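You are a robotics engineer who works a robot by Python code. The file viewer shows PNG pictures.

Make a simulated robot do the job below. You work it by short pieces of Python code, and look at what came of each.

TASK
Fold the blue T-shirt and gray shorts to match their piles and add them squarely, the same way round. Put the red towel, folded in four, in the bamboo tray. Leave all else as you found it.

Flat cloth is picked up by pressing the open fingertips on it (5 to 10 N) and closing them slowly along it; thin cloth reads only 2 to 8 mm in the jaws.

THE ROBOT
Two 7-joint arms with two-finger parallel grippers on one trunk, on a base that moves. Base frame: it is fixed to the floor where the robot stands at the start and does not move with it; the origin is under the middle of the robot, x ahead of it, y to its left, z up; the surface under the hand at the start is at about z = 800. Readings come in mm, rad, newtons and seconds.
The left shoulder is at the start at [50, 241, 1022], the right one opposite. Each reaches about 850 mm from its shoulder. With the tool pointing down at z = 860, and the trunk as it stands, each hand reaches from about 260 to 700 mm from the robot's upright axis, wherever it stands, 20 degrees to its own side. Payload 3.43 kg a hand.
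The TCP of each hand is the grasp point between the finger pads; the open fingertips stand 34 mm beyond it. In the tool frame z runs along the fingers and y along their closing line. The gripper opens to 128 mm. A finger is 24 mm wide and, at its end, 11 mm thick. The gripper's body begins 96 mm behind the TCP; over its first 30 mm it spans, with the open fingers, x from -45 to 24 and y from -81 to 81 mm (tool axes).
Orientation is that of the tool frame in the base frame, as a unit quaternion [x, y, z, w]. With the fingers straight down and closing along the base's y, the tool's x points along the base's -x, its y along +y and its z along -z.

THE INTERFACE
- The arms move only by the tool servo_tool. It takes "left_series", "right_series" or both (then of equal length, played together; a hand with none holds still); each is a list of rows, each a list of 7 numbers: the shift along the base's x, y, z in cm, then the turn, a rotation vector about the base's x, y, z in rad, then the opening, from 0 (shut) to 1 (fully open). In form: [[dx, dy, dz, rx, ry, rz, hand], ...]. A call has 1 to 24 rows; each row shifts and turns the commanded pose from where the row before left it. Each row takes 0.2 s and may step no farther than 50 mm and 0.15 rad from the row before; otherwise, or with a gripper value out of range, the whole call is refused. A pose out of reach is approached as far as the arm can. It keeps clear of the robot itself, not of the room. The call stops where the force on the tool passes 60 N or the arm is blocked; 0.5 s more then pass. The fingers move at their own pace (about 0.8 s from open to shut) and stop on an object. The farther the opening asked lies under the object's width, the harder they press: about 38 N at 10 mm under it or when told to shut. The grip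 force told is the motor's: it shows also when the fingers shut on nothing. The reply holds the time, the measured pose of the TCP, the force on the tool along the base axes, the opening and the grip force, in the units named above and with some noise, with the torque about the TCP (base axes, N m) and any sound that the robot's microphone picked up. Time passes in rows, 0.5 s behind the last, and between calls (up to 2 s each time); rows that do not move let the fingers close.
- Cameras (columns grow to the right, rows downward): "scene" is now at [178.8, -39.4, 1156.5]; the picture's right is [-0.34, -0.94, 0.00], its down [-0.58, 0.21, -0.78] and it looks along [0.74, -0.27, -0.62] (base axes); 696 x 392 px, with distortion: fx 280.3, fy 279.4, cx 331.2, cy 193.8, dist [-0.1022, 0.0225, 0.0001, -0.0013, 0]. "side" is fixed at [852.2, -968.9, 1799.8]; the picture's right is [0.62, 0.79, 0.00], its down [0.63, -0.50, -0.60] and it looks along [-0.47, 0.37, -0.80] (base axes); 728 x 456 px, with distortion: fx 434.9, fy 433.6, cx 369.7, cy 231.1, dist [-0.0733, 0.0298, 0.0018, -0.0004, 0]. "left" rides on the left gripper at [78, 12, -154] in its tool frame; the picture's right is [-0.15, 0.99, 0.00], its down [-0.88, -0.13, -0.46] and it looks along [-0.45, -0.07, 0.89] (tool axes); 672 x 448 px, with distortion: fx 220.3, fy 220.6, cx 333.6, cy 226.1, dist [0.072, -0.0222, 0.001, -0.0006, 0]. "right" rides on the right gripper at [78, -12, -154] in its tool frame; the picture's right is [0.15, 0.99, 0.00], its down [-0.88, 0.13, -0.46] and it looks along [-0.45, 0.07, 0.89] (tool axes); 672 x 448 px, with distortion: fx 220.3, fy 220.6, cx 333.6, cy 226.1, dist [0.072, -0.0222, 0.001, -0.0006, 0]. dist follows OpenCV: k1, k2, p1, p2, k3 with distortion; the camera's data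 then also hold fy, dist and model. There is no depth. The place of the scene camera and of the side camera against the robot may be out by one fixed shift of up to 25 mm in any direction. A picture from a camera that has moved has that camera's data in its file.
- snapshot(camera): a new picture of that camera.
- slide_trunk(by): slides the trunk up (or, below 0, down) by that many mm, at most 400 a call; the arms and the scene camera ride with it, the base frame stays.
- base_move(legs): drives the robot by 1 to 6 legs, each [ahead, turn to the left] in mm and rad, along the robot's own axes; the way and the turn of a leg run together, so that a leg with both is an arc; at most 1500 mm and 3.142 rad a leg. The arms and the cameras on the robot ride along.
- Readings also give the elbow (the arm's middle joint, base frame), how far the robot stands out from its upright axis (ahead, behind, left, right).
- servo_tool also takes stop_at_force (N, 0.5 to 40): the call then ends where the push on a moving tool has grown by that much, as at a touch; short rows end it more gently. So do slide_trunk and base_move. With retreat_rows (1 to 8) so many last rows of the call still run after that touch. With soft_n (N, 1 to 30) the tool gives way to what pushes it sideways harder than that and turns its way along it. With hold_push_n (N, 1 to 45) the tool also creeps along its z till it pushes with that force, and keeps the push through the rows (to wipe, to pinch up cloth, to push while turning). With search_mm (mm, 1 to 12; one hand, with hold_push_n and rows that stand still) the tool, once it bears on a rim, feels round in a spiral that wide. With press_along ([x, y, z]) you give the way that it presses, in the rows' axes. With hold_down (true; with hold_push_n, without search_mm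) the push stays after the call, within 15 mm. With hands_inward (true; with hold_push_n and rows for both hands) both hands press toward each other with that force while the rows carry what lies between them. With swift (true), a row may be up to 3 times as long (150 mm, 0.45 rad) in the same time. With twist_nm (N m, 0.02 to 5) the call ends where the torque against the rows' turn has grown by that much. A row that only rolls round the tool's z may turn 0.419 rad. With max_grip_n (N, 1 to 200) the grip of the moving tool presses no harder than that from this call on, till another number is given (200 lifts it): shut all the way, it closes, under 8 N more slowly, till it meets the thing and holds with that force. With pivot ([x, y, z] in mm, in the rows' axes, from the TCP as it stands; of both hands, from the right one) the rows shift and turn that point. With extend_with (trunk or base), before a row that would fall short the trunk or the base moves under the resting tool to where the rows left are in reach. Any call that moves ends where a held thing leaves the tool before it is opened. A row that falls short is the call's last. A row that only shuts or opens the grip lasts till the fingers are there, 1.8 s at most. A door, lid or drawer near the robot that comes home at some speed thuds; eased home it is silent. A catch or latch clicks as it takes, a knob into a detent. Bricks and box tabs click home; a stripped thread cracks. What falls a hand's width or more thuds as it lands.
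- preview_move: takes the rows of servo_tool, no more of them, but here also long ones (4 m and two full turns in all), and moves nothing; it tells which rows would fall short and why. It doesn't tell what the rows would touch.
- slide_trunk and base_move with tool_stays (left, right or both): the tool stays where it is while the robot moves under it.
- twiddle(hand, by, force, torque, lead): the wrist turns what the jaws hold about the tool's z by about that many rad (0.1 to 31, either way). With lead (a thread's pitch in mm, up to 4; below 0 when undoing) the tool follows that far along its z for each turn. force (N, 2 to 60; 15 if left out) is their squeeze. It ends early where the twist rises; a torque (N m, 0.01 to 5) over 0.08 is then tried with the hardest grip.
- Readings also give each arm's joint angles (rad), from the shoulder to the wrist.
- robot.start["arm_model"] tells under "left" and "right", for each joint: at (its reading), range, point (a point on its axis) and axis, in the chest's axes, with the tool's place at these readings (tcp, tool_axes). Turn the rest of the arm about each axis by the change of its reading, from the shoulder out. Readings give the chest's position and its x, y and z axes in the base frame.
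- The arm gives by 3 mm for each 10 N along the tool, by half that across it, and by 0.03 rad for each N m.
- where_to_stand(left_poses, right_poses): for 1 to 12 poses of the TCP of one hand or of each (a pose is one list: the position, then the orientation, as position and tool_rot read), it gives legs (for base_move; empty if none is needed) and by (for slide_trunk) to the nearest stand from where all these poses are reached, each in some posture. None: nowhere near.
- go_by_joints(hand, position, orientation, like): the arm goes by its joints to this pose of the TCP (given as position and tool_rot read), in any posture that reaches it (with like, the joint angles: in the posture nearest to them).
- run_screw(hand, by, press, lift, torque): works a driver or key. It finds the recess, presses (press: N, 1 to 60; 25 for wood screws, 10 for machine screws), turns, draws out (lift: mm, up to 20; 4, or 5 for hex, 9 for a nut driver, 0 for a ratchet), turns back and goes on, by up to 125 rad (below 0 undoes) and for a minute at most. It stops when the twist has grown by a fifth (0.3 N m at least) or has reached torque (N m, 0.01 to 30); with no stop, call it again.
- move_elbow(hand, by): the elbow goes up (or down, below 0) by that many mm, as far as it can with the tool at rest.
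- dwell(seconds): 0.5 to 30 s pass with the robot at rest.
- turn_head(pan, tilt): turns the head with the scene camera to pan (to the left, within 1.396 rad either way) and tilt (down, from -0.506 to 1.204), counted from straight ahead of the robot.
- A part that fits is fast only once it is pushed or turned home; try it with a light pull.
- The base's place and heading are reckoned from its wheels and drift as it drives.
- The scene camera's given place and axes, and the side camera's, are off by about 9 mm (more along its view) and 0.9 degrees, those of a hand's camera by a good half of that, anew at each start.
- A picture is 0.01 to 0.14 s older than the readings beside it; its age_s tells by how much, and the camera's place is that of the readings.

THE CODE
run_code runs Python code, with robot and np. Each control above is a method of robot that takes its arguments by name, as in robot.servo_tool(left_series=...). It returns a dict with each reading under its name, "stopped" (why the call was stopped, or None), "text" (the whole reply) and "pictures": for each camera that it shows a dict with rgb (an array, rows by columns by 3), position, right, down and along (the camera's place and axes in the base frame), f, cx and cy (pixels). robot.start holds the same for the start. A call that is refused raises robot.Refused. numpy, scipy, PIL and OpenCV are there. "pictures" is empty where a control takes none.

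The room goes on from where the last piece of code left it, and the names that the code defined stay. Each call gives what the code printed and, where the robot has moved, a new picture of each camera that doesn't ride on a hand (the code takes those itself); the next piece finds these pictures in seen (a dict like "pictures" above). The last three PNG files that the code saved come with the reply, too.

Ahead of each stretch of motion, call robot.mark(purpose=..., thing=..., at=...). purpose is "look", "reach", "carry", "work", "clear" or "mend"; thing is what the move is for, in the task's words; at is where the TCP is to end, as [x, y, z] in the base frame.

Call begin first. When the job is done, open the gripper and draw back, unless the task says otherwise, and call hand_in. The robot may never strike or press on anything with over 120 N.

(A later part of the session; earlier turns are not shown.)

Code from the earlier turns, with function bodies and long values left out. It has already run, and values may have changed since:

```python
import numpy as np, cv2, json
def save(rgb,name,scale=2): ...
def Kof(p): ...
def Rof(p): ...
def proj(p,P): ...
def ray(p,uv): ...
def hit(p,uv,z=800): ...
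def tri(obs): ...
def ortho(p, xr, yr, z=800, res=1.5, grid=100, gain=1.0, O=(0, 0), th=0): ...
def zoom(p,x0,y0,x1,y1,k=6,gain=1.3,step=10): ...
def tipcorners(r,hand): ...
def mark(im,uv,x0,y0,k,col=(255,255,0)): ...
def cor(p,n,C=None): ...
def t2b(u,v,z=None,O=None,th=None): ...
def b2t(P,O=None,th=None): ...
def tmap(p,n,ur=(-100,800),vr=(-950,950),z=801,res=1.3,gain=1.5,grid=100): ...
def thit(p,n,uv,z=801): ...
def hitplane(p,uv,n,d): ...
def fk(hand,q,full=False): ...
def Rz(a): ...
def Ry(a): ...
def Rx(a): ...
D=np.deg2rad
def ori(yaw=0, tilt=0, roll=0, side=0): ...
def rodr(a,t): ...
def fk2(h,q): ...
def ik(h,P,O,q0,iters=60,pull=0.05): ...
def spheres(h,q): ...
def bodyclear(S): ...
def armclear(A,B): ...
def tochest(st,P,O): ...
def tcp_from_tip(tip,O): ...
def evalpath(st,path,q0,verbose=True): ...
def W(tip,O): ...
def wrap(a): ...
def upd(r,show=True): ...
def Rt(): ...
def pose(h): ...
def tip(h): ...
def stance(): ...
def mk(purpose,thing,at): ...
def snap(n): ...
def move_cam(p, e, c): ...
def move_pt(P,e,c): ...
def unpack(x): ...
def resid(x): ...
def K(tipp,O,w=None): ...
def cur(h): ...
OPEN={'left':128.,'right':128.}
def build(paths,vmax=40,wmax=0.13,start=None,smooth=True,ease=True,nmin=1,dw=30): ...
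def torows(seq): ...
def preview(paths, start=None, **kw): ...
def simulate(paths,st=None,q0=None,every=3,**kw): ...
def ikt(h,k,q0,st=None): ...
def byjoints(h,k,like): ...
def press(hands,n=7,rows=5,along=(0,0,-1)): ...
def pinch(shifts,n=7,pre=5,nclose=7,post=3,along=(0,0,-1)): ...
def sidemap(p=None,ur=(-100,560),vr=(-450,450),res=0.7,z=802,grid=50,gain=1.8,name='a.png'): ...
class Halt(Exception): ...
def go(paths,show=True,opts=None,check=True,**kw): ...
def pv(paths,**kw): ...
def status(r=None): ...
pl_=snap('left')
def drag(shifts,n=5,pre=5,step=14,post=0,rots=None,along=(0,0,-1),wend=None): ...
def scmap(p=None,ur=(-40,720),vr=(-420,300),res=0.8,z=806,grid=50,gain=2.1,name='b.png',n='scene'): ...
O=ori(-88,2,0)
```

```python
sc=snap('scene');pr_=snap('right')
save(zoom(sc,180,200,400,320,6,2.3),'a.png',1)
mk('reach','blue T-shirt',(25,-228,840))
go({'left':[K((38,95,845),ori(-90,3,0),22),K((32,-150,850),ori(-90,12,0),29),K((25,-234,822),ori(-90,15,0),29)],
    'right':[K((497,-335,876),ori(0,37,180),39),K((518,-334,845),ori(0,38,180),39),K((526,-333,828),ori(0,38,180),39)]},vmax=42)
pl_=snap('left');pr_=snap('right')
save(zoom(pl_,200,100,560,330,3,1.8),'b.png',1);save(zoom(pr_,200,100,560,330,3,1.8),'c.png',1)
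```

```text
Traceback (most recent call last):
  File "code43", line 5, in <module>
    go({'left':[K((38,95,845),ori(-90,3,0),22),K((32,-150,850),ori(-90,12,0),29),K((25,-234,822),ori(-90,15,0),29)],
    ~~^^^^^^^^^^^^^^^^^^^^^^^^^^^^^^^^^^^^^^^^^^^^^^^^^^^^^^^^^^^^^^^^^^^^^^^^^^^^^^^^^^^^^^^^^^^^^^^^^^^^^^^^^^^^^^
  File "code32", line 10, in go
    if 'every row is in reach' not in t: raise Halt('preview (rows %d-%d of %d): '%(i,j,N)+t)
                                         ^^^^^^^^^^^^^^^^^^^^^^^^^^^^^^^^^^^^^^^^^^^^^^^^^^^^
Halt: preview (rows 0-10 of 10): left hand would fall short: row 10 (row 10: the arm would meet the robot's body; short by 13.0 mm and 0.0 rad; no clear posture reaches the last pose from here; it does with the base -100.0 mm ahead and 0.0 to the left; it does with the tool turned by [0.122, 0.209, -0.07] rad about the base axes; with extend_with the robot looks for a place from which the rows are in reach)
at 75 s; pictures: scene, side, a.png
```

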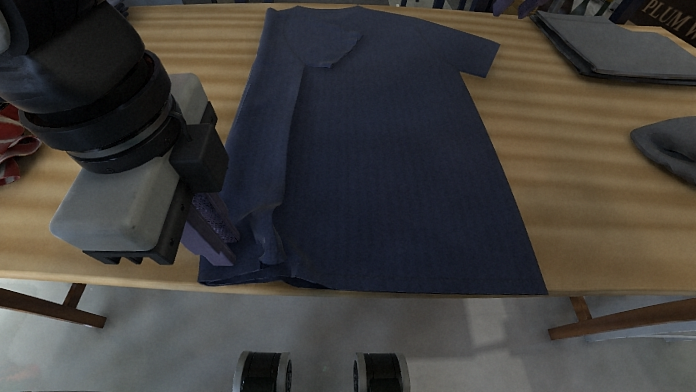

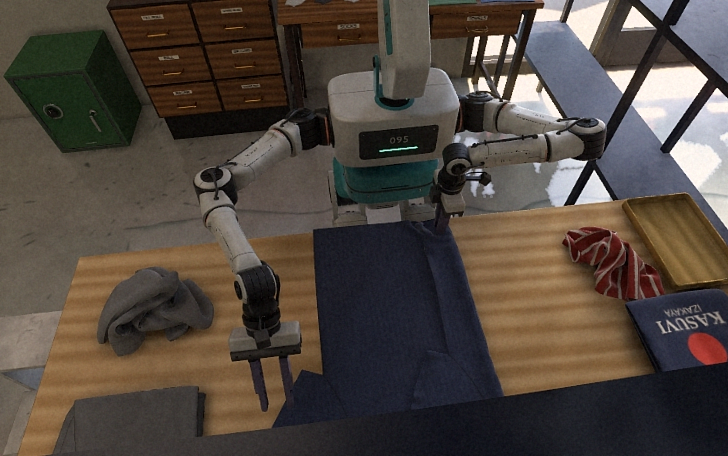

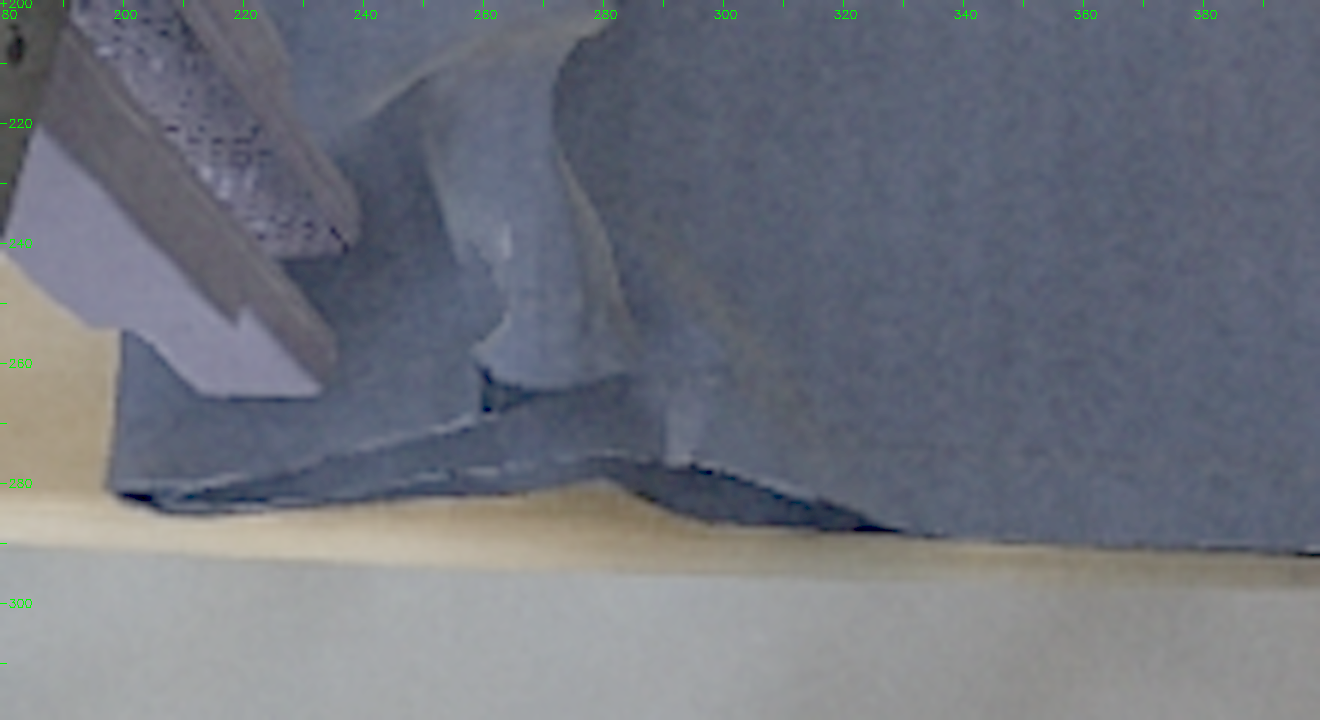

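```python
for u_,ln,az in[(25,22,-90),(25,30,-90),(28,22,-100),(30,20,-105),(36,15,-90),(30,25,-95)]:
    print(u_,ln,az,end=' ')
    pv({'left':[K((38,95,845),ori(-90,3,0),22),K((32,-150,850),ori(az,ln*0.8,0),29),K((u_,-236,806),ori(az,ln,0),29)]},vmax=42)
```

```text
25 22 -90 10 every row is in reach
25 30 -90 10 every row is in reach
28 22 -100 10 every row is in reach
30 20 -105 10 every row is in reach
36 15 -90 11 left hand would fall short: row 11 (row 11: the arm would meet the robot's body; short by 15.0 mm and 0.0 rad; no clear posture reaches the last pose from here; it does with the base -100.0 mm ahead and 0.0 to the left; it does with the tool turned by [0.122, 0.209, -0.07] rad about the base axes; with extend_with the robot looks for a place from which the rows are in reach)
30 25 -95 10 every row is in reach
at 75 s; pictures: scene, side
```

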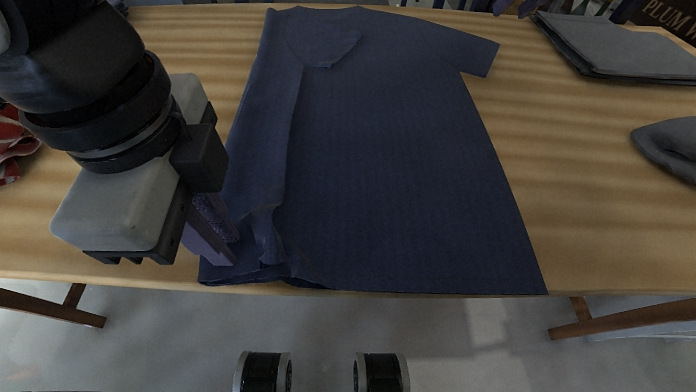

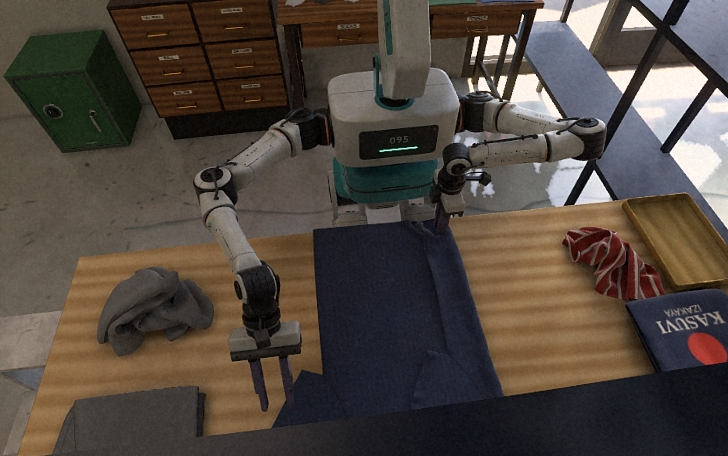

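```python
mk('reach','blue T-shirt',(25,-228,840))
go({'left':[K((38,95,845),ori(-90,3,0),22),K((32,-150,850),ori(-90,19,0),29),K((25,-242,818),ori(-90,25,0),29)],
    'right':[K((497,-335,876),ori(0,37,180),39),K((518,-334,845),ori(0,38,180),39),K((526,-333,822),ori(0,38,180),39)]},vmax=42)
pl_=snap('left');pr_=snap('right')
save(zoom(pl_,200,100,560,330,3,1.8),'b.png',1);save(zoom(pr_,200,100,560,330,3,1.8),'c.png',1)
```

```text
rows 10
l tip [  24.2 -240.7  815.6] z [-0.   -0.41 -0.91] y [ 1.   -0.01 -0.  ] F [-1.1  1.2  0.7] w 28.7 g 0.1 q [ 1.87 -0.22 -1.65  1.71  1.7  -0.99  0.36] el [  97.  160. 1109.]
r tip [ 525.8 -332.   822.2] z [ 0.62 -0.   -0.79] y [-0. -1. -0.] F [-1.3 -0.1  1.4] w 38.8 g 0.1 q [ 1.64  0.7  -1.66  1.05 -1.78  0.94  0.46] el [  71. -420. 1037.]
stance [-232.2   -3.5    1.1 1021.6] t 77.0 out [770.0, 280.0, 300.0, 480.0]
at 77 s; pictures: scene, side, b.png, c.png
```

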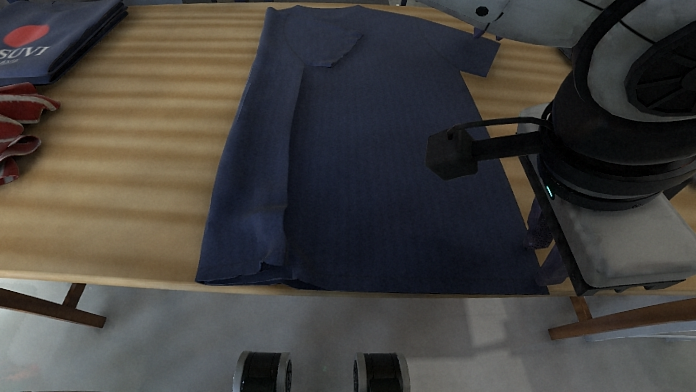

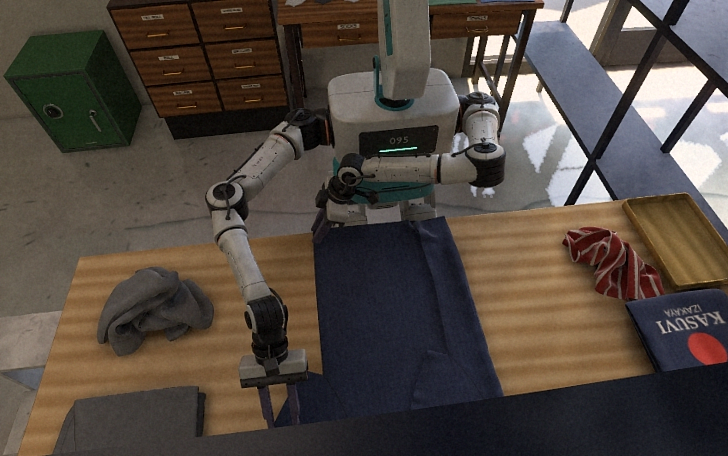

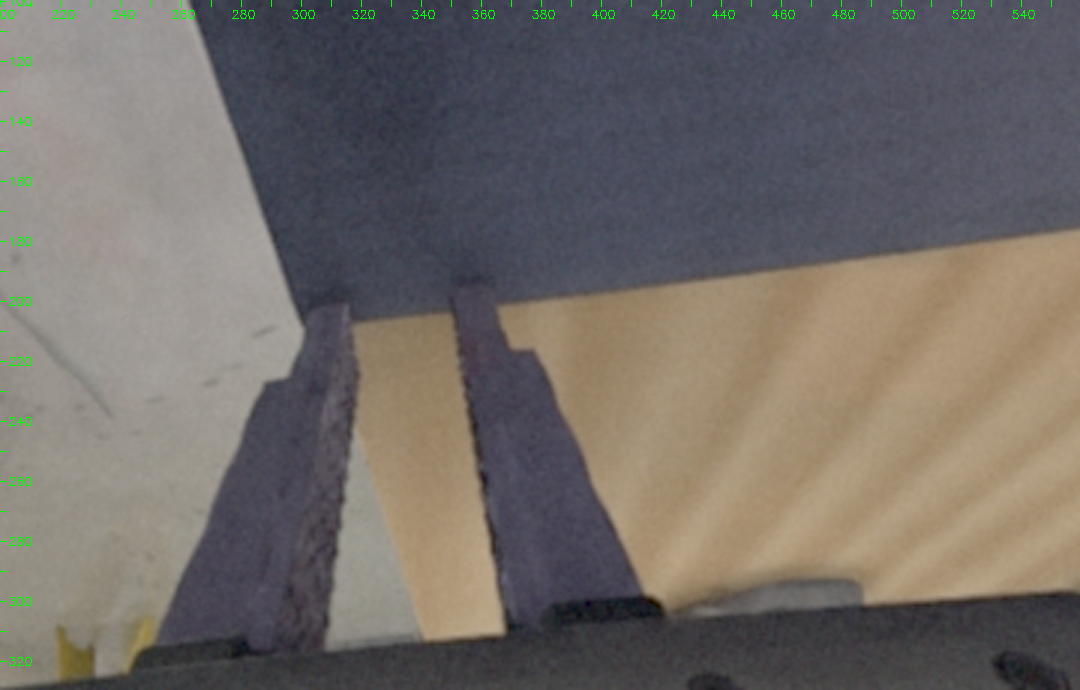

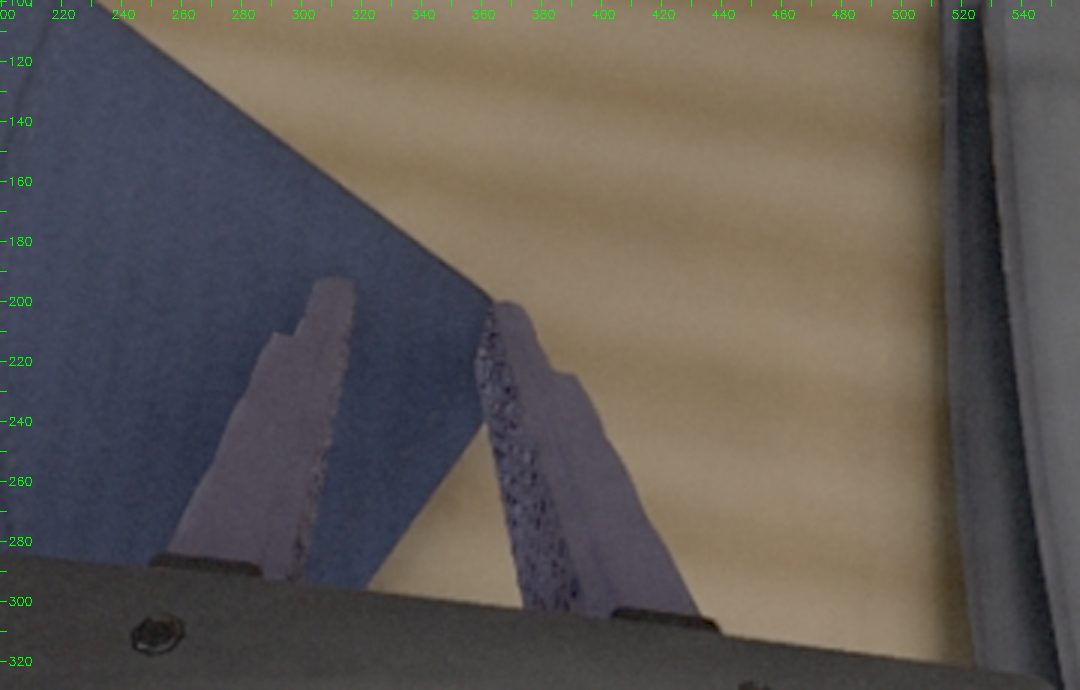

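```python
def pinch(shifts,n=7,pre=5,nclose=7,post=3,along=(0,0,-1),down=None):
    a={}
    for h,sh in shifts.items():
        w0=OPEN[h];d=Rt()@np.r_[sh,0][:3]/10/nclose
        ws=np.linspace(w0,0,nclose+1)[1:];ws[ws<12.5]=0
        dn=Rt()@np.array((down or {}).get(h,(0,0,0)),float)/10
        a[h+'_series']=[[float(x) for x in dn]+[0,0,0,w0/128]]+[[0,0,0,0,0,0,w0/128]]*pre+[[float(d[0]),float(d[1]),0,0,0,0,float(w/128)] for w in ws]+[[0,0,0,0,0,0,0]]*post
    r=robot.servo_tool(**a,hold_push_n=n,press_along=list(along))
    for h in shifts: OPEN[h]=0
    return upd(r)
pinch({'left':(8,0),'right':(0,18)},pre=5,nclose=5,down={'left':(0,-2,-6),'right':(0,0,-10)})
pl_=snap('left');pr_=snap('right')
save(zoom(pl_,200,60,560,300,3,1.8),'b.png',1);save(zoom(pr_,200,100,560,330,3,1.8),'c.png',1)
sidemap(vr=(-420,300),name='a.png');
```

```text
TEXT: ['left_mean force: [-1.68, 0.55, 6.9]', 'right_mean force: [-1.34, -2.77, 6.59]']
l tip [  32.1 -242.7  807.2] z [ 0.   -0.43 -0.9 ] y [ 1.  0. -0.] F [-1.9 -0.7  6.9] w 3.1 g 12.5 q [ 1.85 -0.21 -1.67  1.7   1.67 -0.96  0.35] el [  99.  161. 1102.]
r tip [ 526.1 -314.9  809.5] z [ 0.63 -0.   -0.78] y [ 0. -1.  0.] F [ 0.9 -2.8  7.1] w 2.8 g 37.9 q [ 1.62  0.68 -1.67  1.07 -1.82  0.92  0.52] el [  75. -415. 1032.]
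stance [-232.2   -3.5    1.1 1021.7] t 80.2 out [770.0, 280.0, 300.0, 480.0]
at 80 s; pictures: scene, side, b.png, c.png, a.png
```

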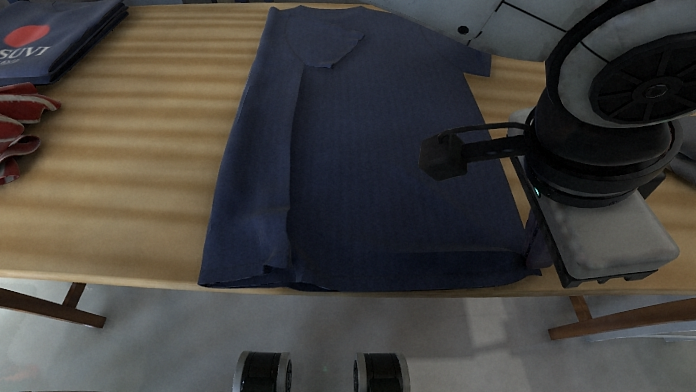

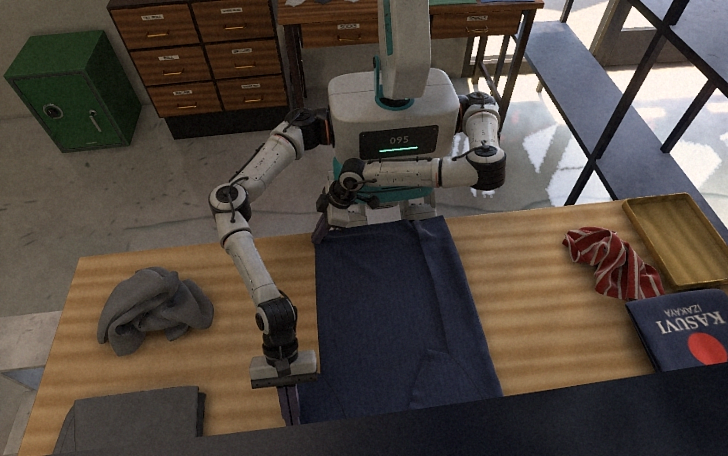

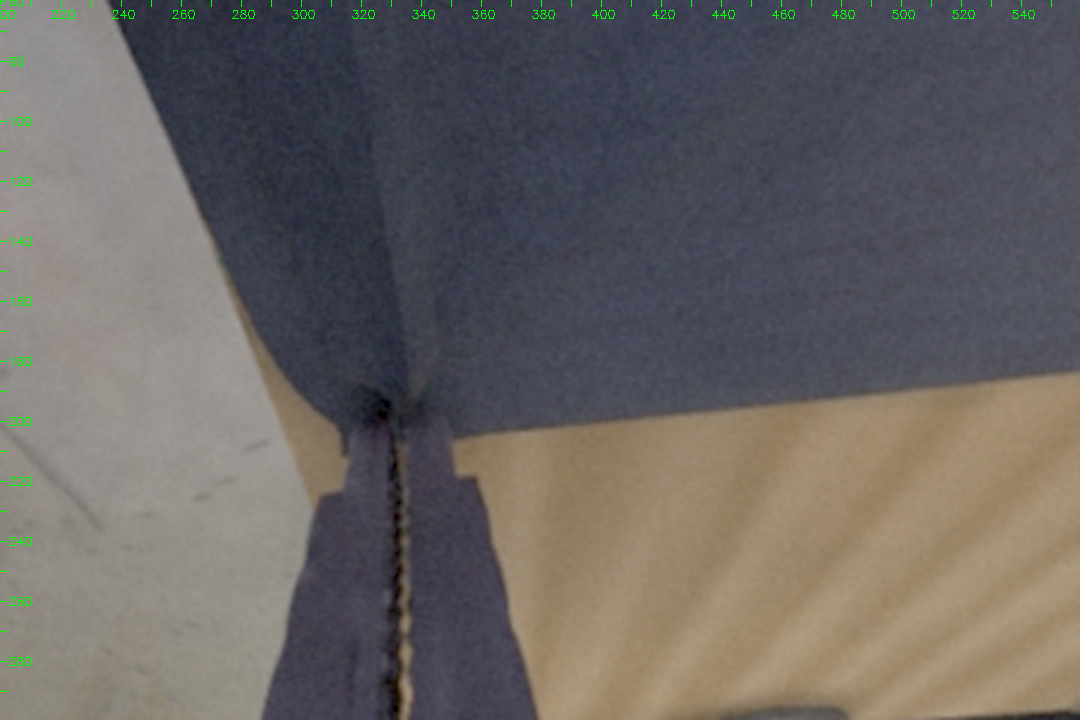

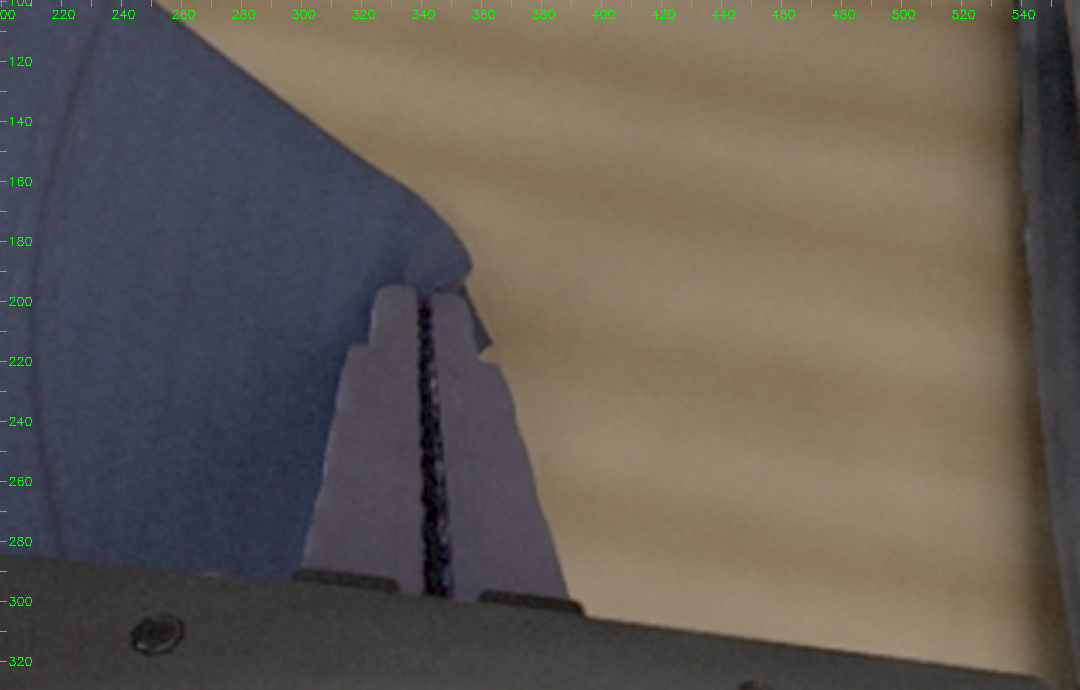

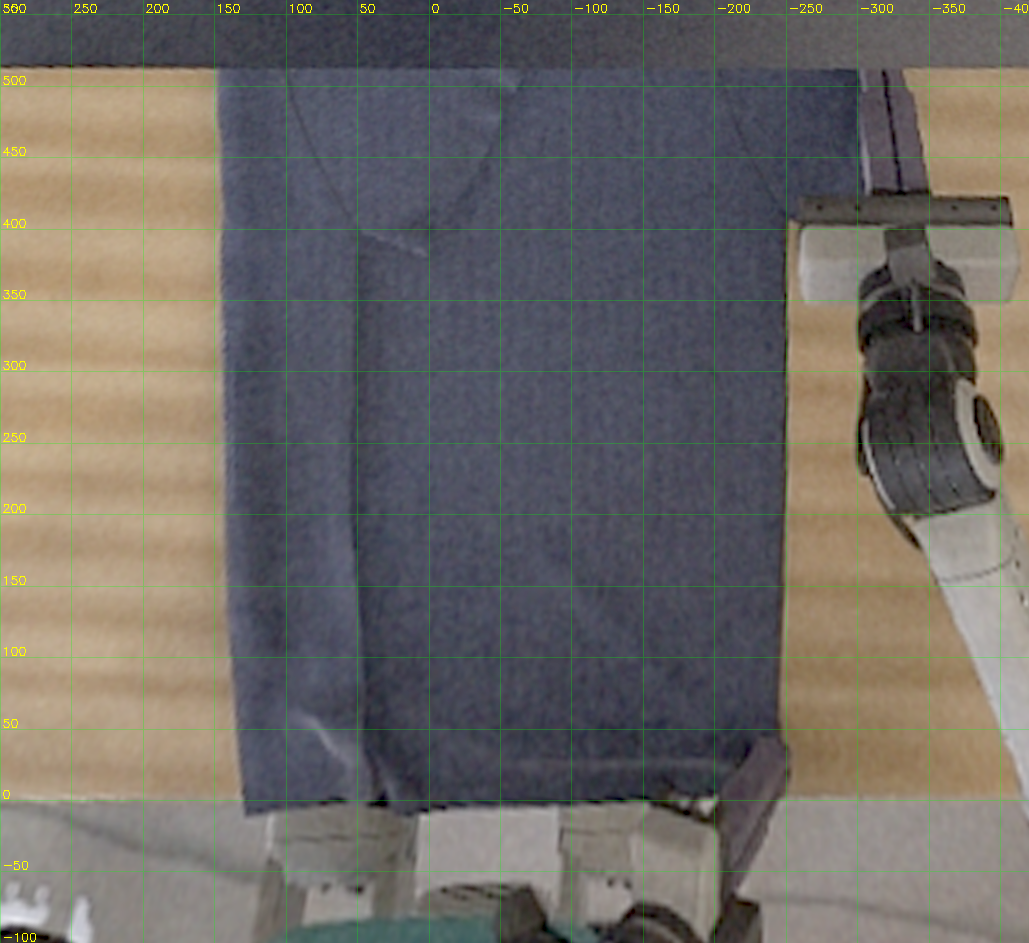

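```python
mk('work','blue T-shirt',(500,15,860))
pl={'right':[K((526,-252,905),ori(4,42,180),0),K((526,-134,966),ori(10,46,180),0),K((526,-28,912),ori(16,49,180),0),K((526,22,838),ori(20,51,180),0)],
    'left':[K((32,-212,838),ori(-90,32,0),0),K((32,-170,856),ori(-90,44,0),0),K((32,-130,852),ori(-90,53,0),0),K((32,-104,834),ori(-90,58,0),0)]}
go(pl,vmax=26)
save(zoom(snap('left'),100,100,672,330,2.3,1.9),'b.png',1)
save(zoom(snap('right'),100,60,572,330,2.5,1.9),'c.png',1)
sidemap(vr=(-300,300));
```

```text
rows 19
l tip [  33.  -103.2  830.3] z [-0.   -0.84 -0.54] y [ 1.   -0.01  0.  ] F [-0.1 -2.2  1.9] w 2.8 g 10.8 q [ 1.58  0.66 -1.78  2.41  1.11 -0.46  0.38] el [  64.  420. 1020.]
r tip [525.3  22.5 831.8] z [ 0.72  0.27 -0.64] y [ 0.34 -0.94 -0.01] F [-0.8 -1.3  1. ] w 2.8 g 37.9 q [ 1.6   0.18 -1.69  1.06 -2.09  0.78  0.82] el [ 128. -271. 1027.]
stance [-232.3   -3.6    1.1 1020.8] t 84.5 out [770.0, 280.0, 480.0, 340.0]
at 85 s; pictures: scene, side, b.png, c.png, a.png
```

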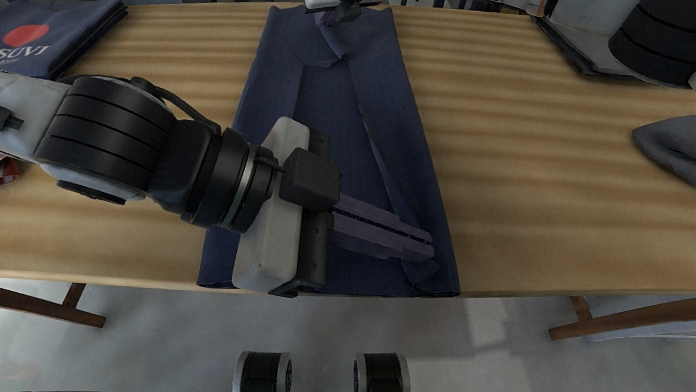

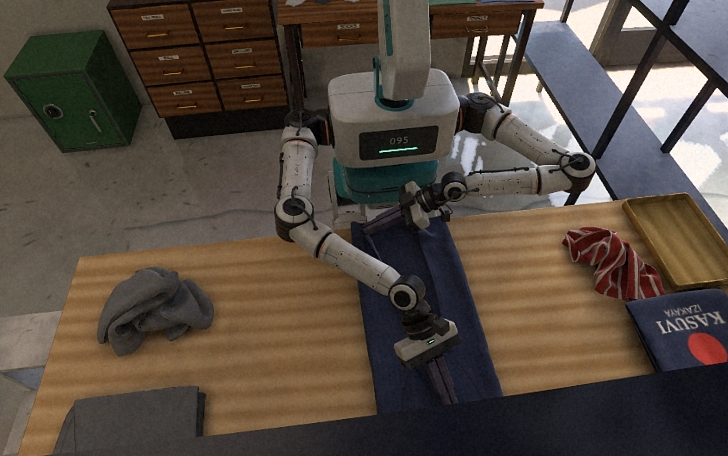

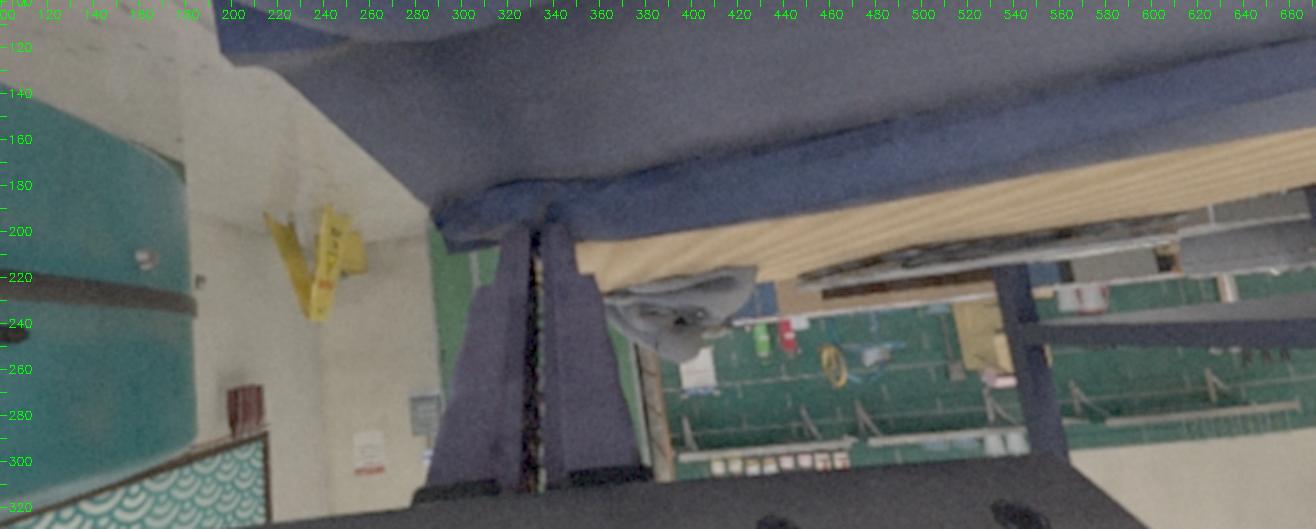

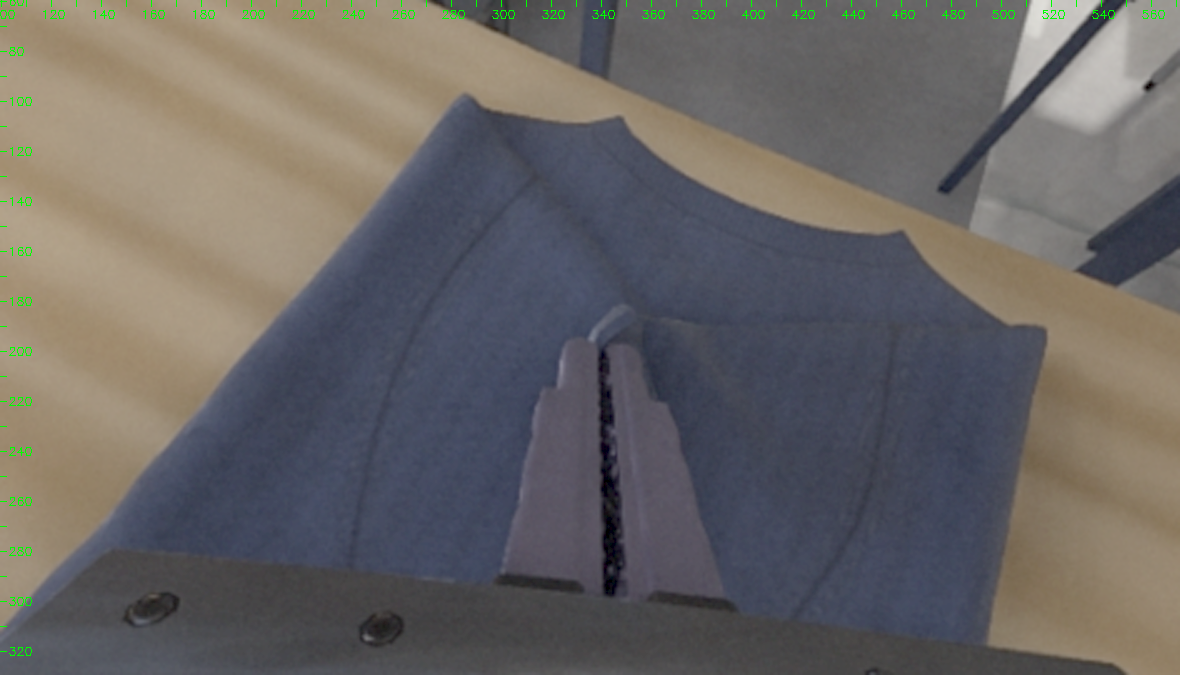

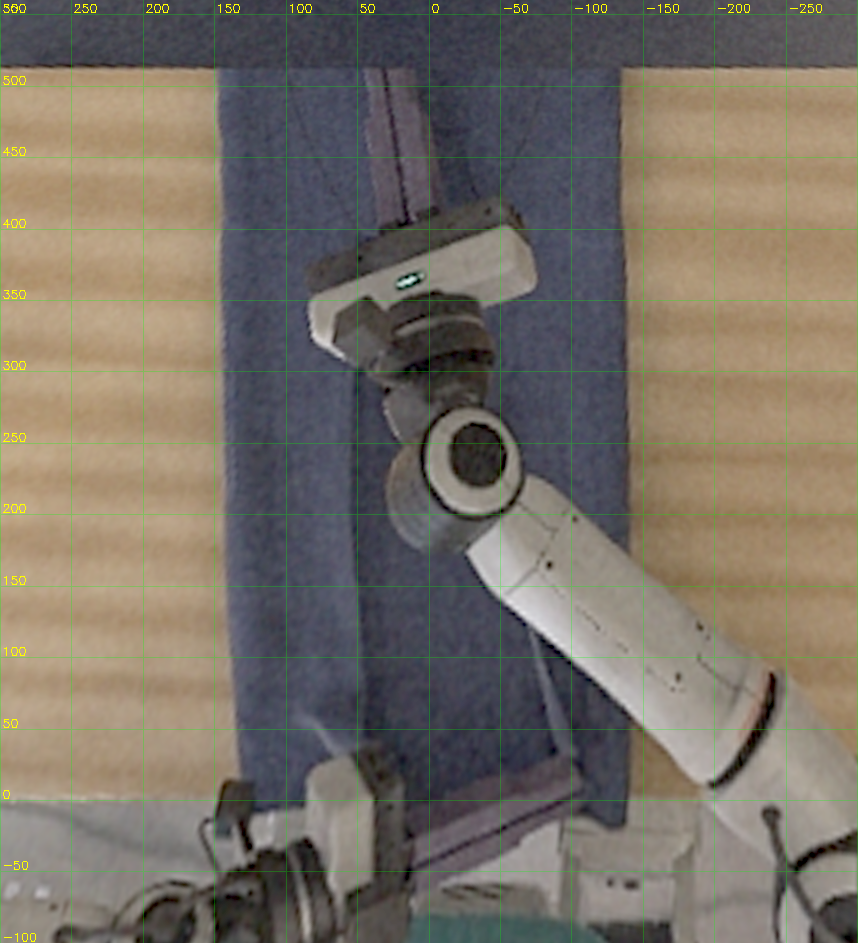

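```python
mk('clear','blue T-shirt',(470,-30,880))
go({'right':[K((526,28,830),ori(20,51,180),24),K((522,40,850),ori(20,50,180),26),K((503,-25,856),ori(22,48,180),14)],
    'left':[K((33,-101,830),ori(-90,58,0),24),K((33,-85,850),ori(-90,52,0),26),K((36,-110,862),ori(-90,25,0),14)]},vmax=24,dw=12)
sc=snap('scene')
save(zoom(snap('left'),150,40,560,300,3,1.9),'b.png',1)
save(zoom(snap('right'),100,60,572,330,2.5,1.9),'c.png',1)
save(zoom(sc,180,0,500,320,3.5,2.3),'a.png',1)
```

```text
rows 9
l tip [  35.8 -110.3  861.7] z [-0.   -0.43 -0.9 ] y [ 1.  0. -0.] F [-0.1  1.   0.3] w 14.3 g 0.0 q [ 2.03  0.23 -1.65  2.1   1.85 -0.95  0.28] el [  84.  298. 1156.]
r tip [503.1 -25.4 856. ] z [ 0.69  0.28 -0.67] y [ 0.37 -0.93  0.  ] F [0.  0.7 0.3] w 14.3 g 0.0 q [ 1.66  0.35 -1.68  1.25 -2.    0.83  0.75] el [ 117. -324. 1048.]
stance [-232.2   -3.5    1.1 1022.9] t 86.9 out [750.0, 280.0, 350.0, 400.0]
at 87 s; pictures: scene, side, b.png, c.png, a.png
```

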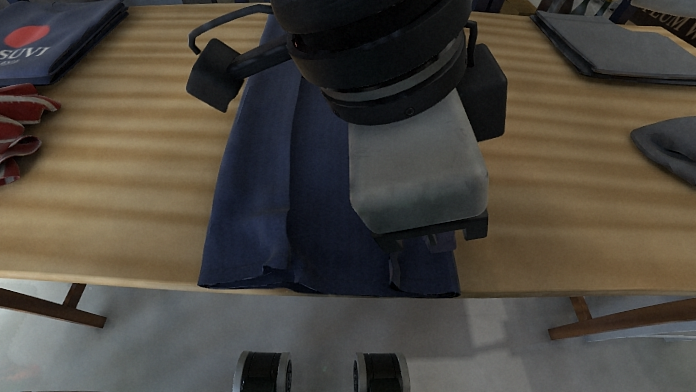

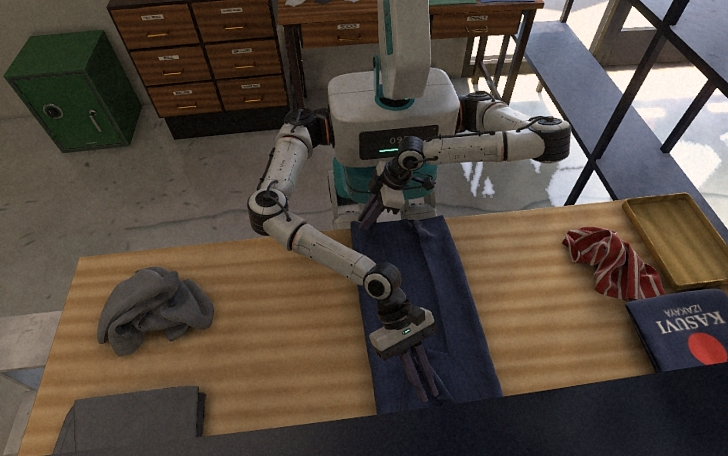

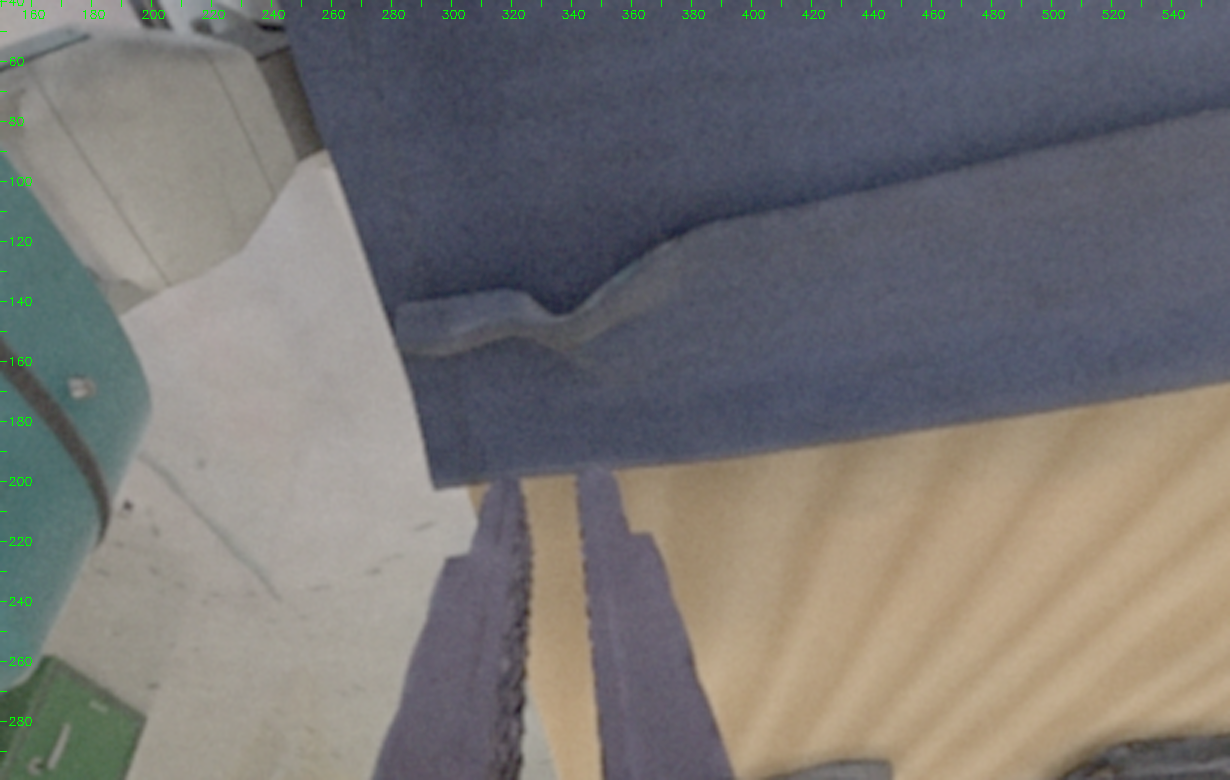

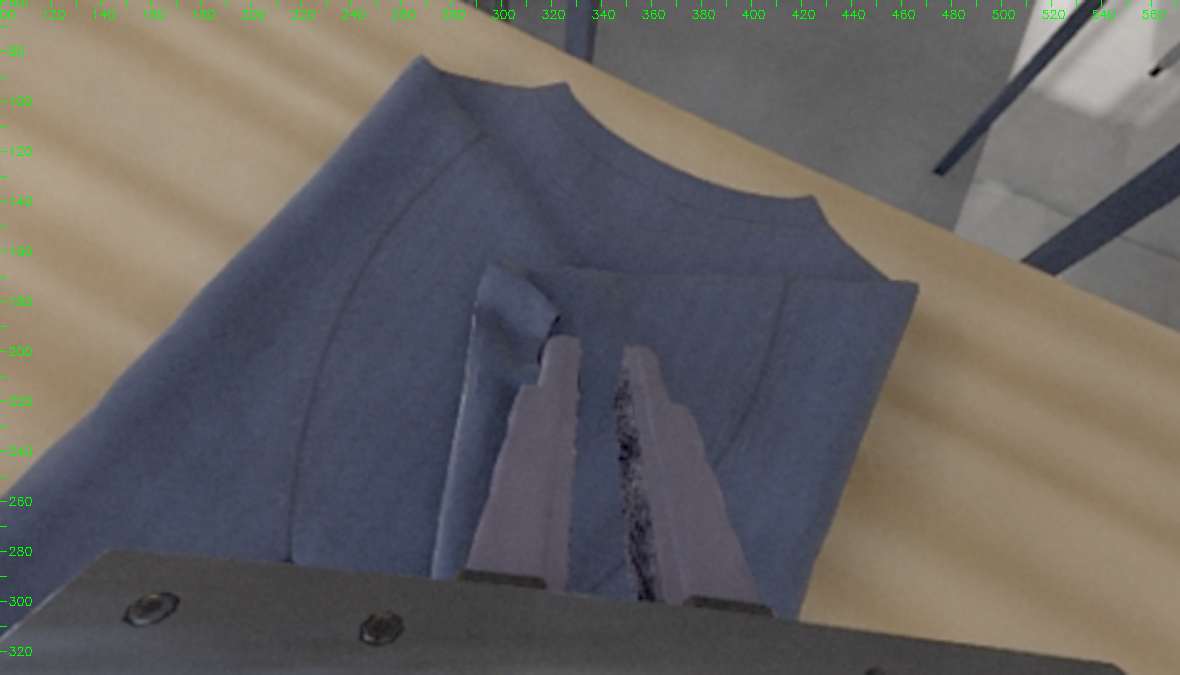

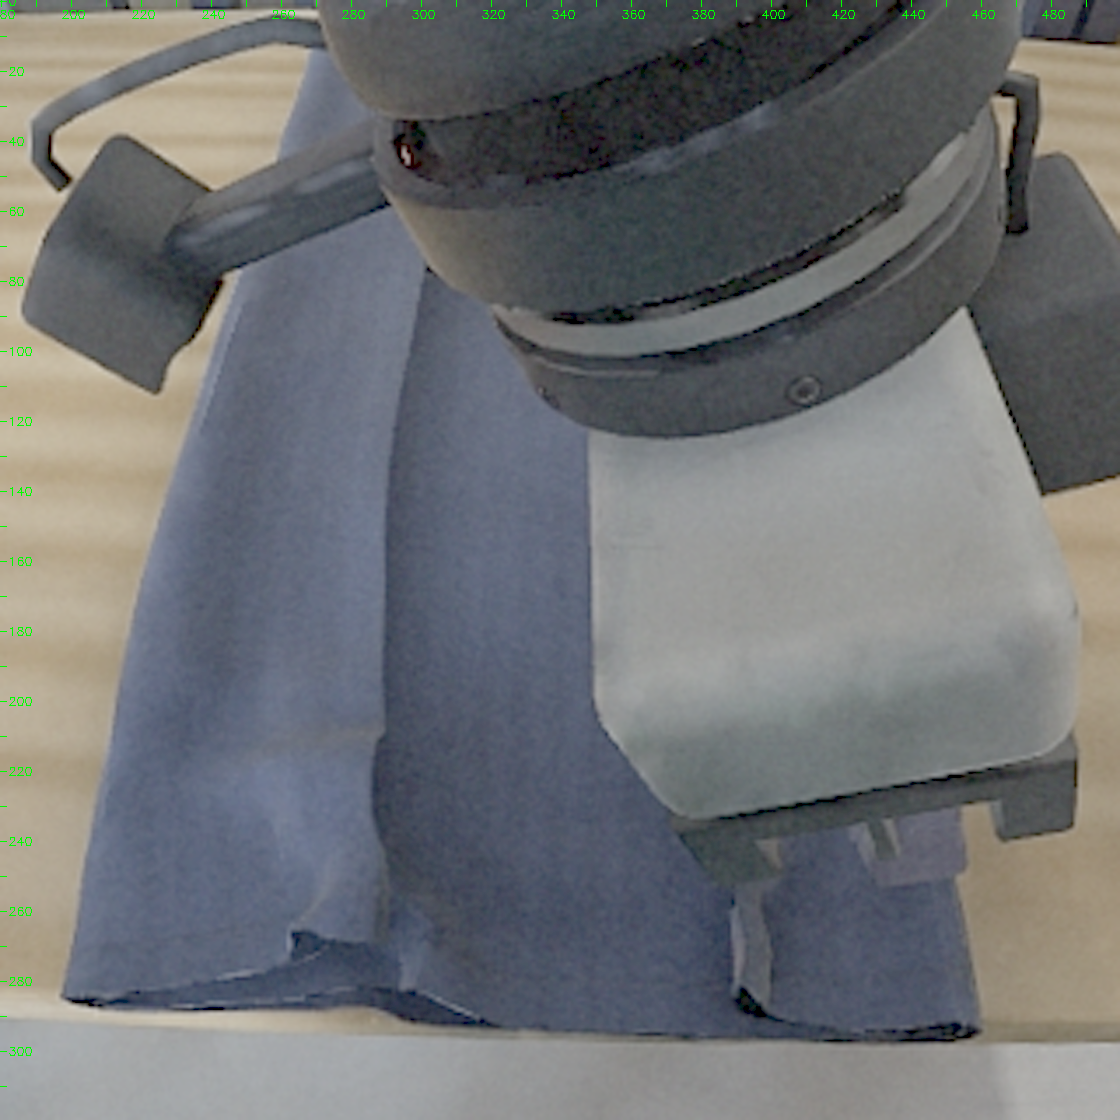

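```python
pr_=snap('right');pl_=snap('left')
print(thit(pr_,'right',[(295,165),(273,290),(322,187),(283,230)],815).round(),thit(pl_,'left',[(281,141),(281,156),(320,138),(337,153)],812).round())
mk('work','blue T-shirt',(445,60,843))
OR=ori(24,47,180);OL=ori(-90,6,0)
go({'right':[K((505,-38,819.5),OR,14)],'left':[K((24,-106,809.5),OL,12)]},vmax=20,show=False)
go({'right':[K((462,72,819),OR,14)],'left':[K((22,-38,809),OL,12)]},vmax=16)
save(zoom(snap('left'),150,40,560,300,3,1.9),'b.png',1)
save(zoom(snap('right'),100,60,572,330,2.5,1.9),'c.png',1)
sidemap(vr=(-300,300));
```

```text
[[547.  49. 815.]
 [417.  -5. 815.]
 [538.   8. 815.]
 [472.  19. 815.]] [[ -3. -69. 812.]
 [ -7. -84. 812.]
 [ 31. -72. 812.]
 [ 44. -89. 812.]]
rows 9
l tip [ 22.1 -38.3 809.5] z [ 0.   -0.11 -0.99] y [ 1.   -0.01  0.  ] F [-0.3 -1.5  0.2] w 11.5 g 0.0 q [ 2.07  0.14 -1.74  2.12  1.92 -1.14  0.29] el [  83.  270. 1167.]
r tip [461.6  72.2 819.9] z [ 0.66  0.3  -0.68] y [ 0.41 -0.91  0.  ] F [-0.2 -2.1  0.1] w 14.3 g 0.0 q [ 1.62  0.16 -1.7   1.24 -2.12  0.88  0.93] el [ 127. -264. 1034.]
stance [-232.2   -3.5    1.1 1022.6] t 90.5 out [710.0, 280.0, 330.0, 340.0]
at 91 s; pictures: scene, side, b.png, c.png, a.png
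```

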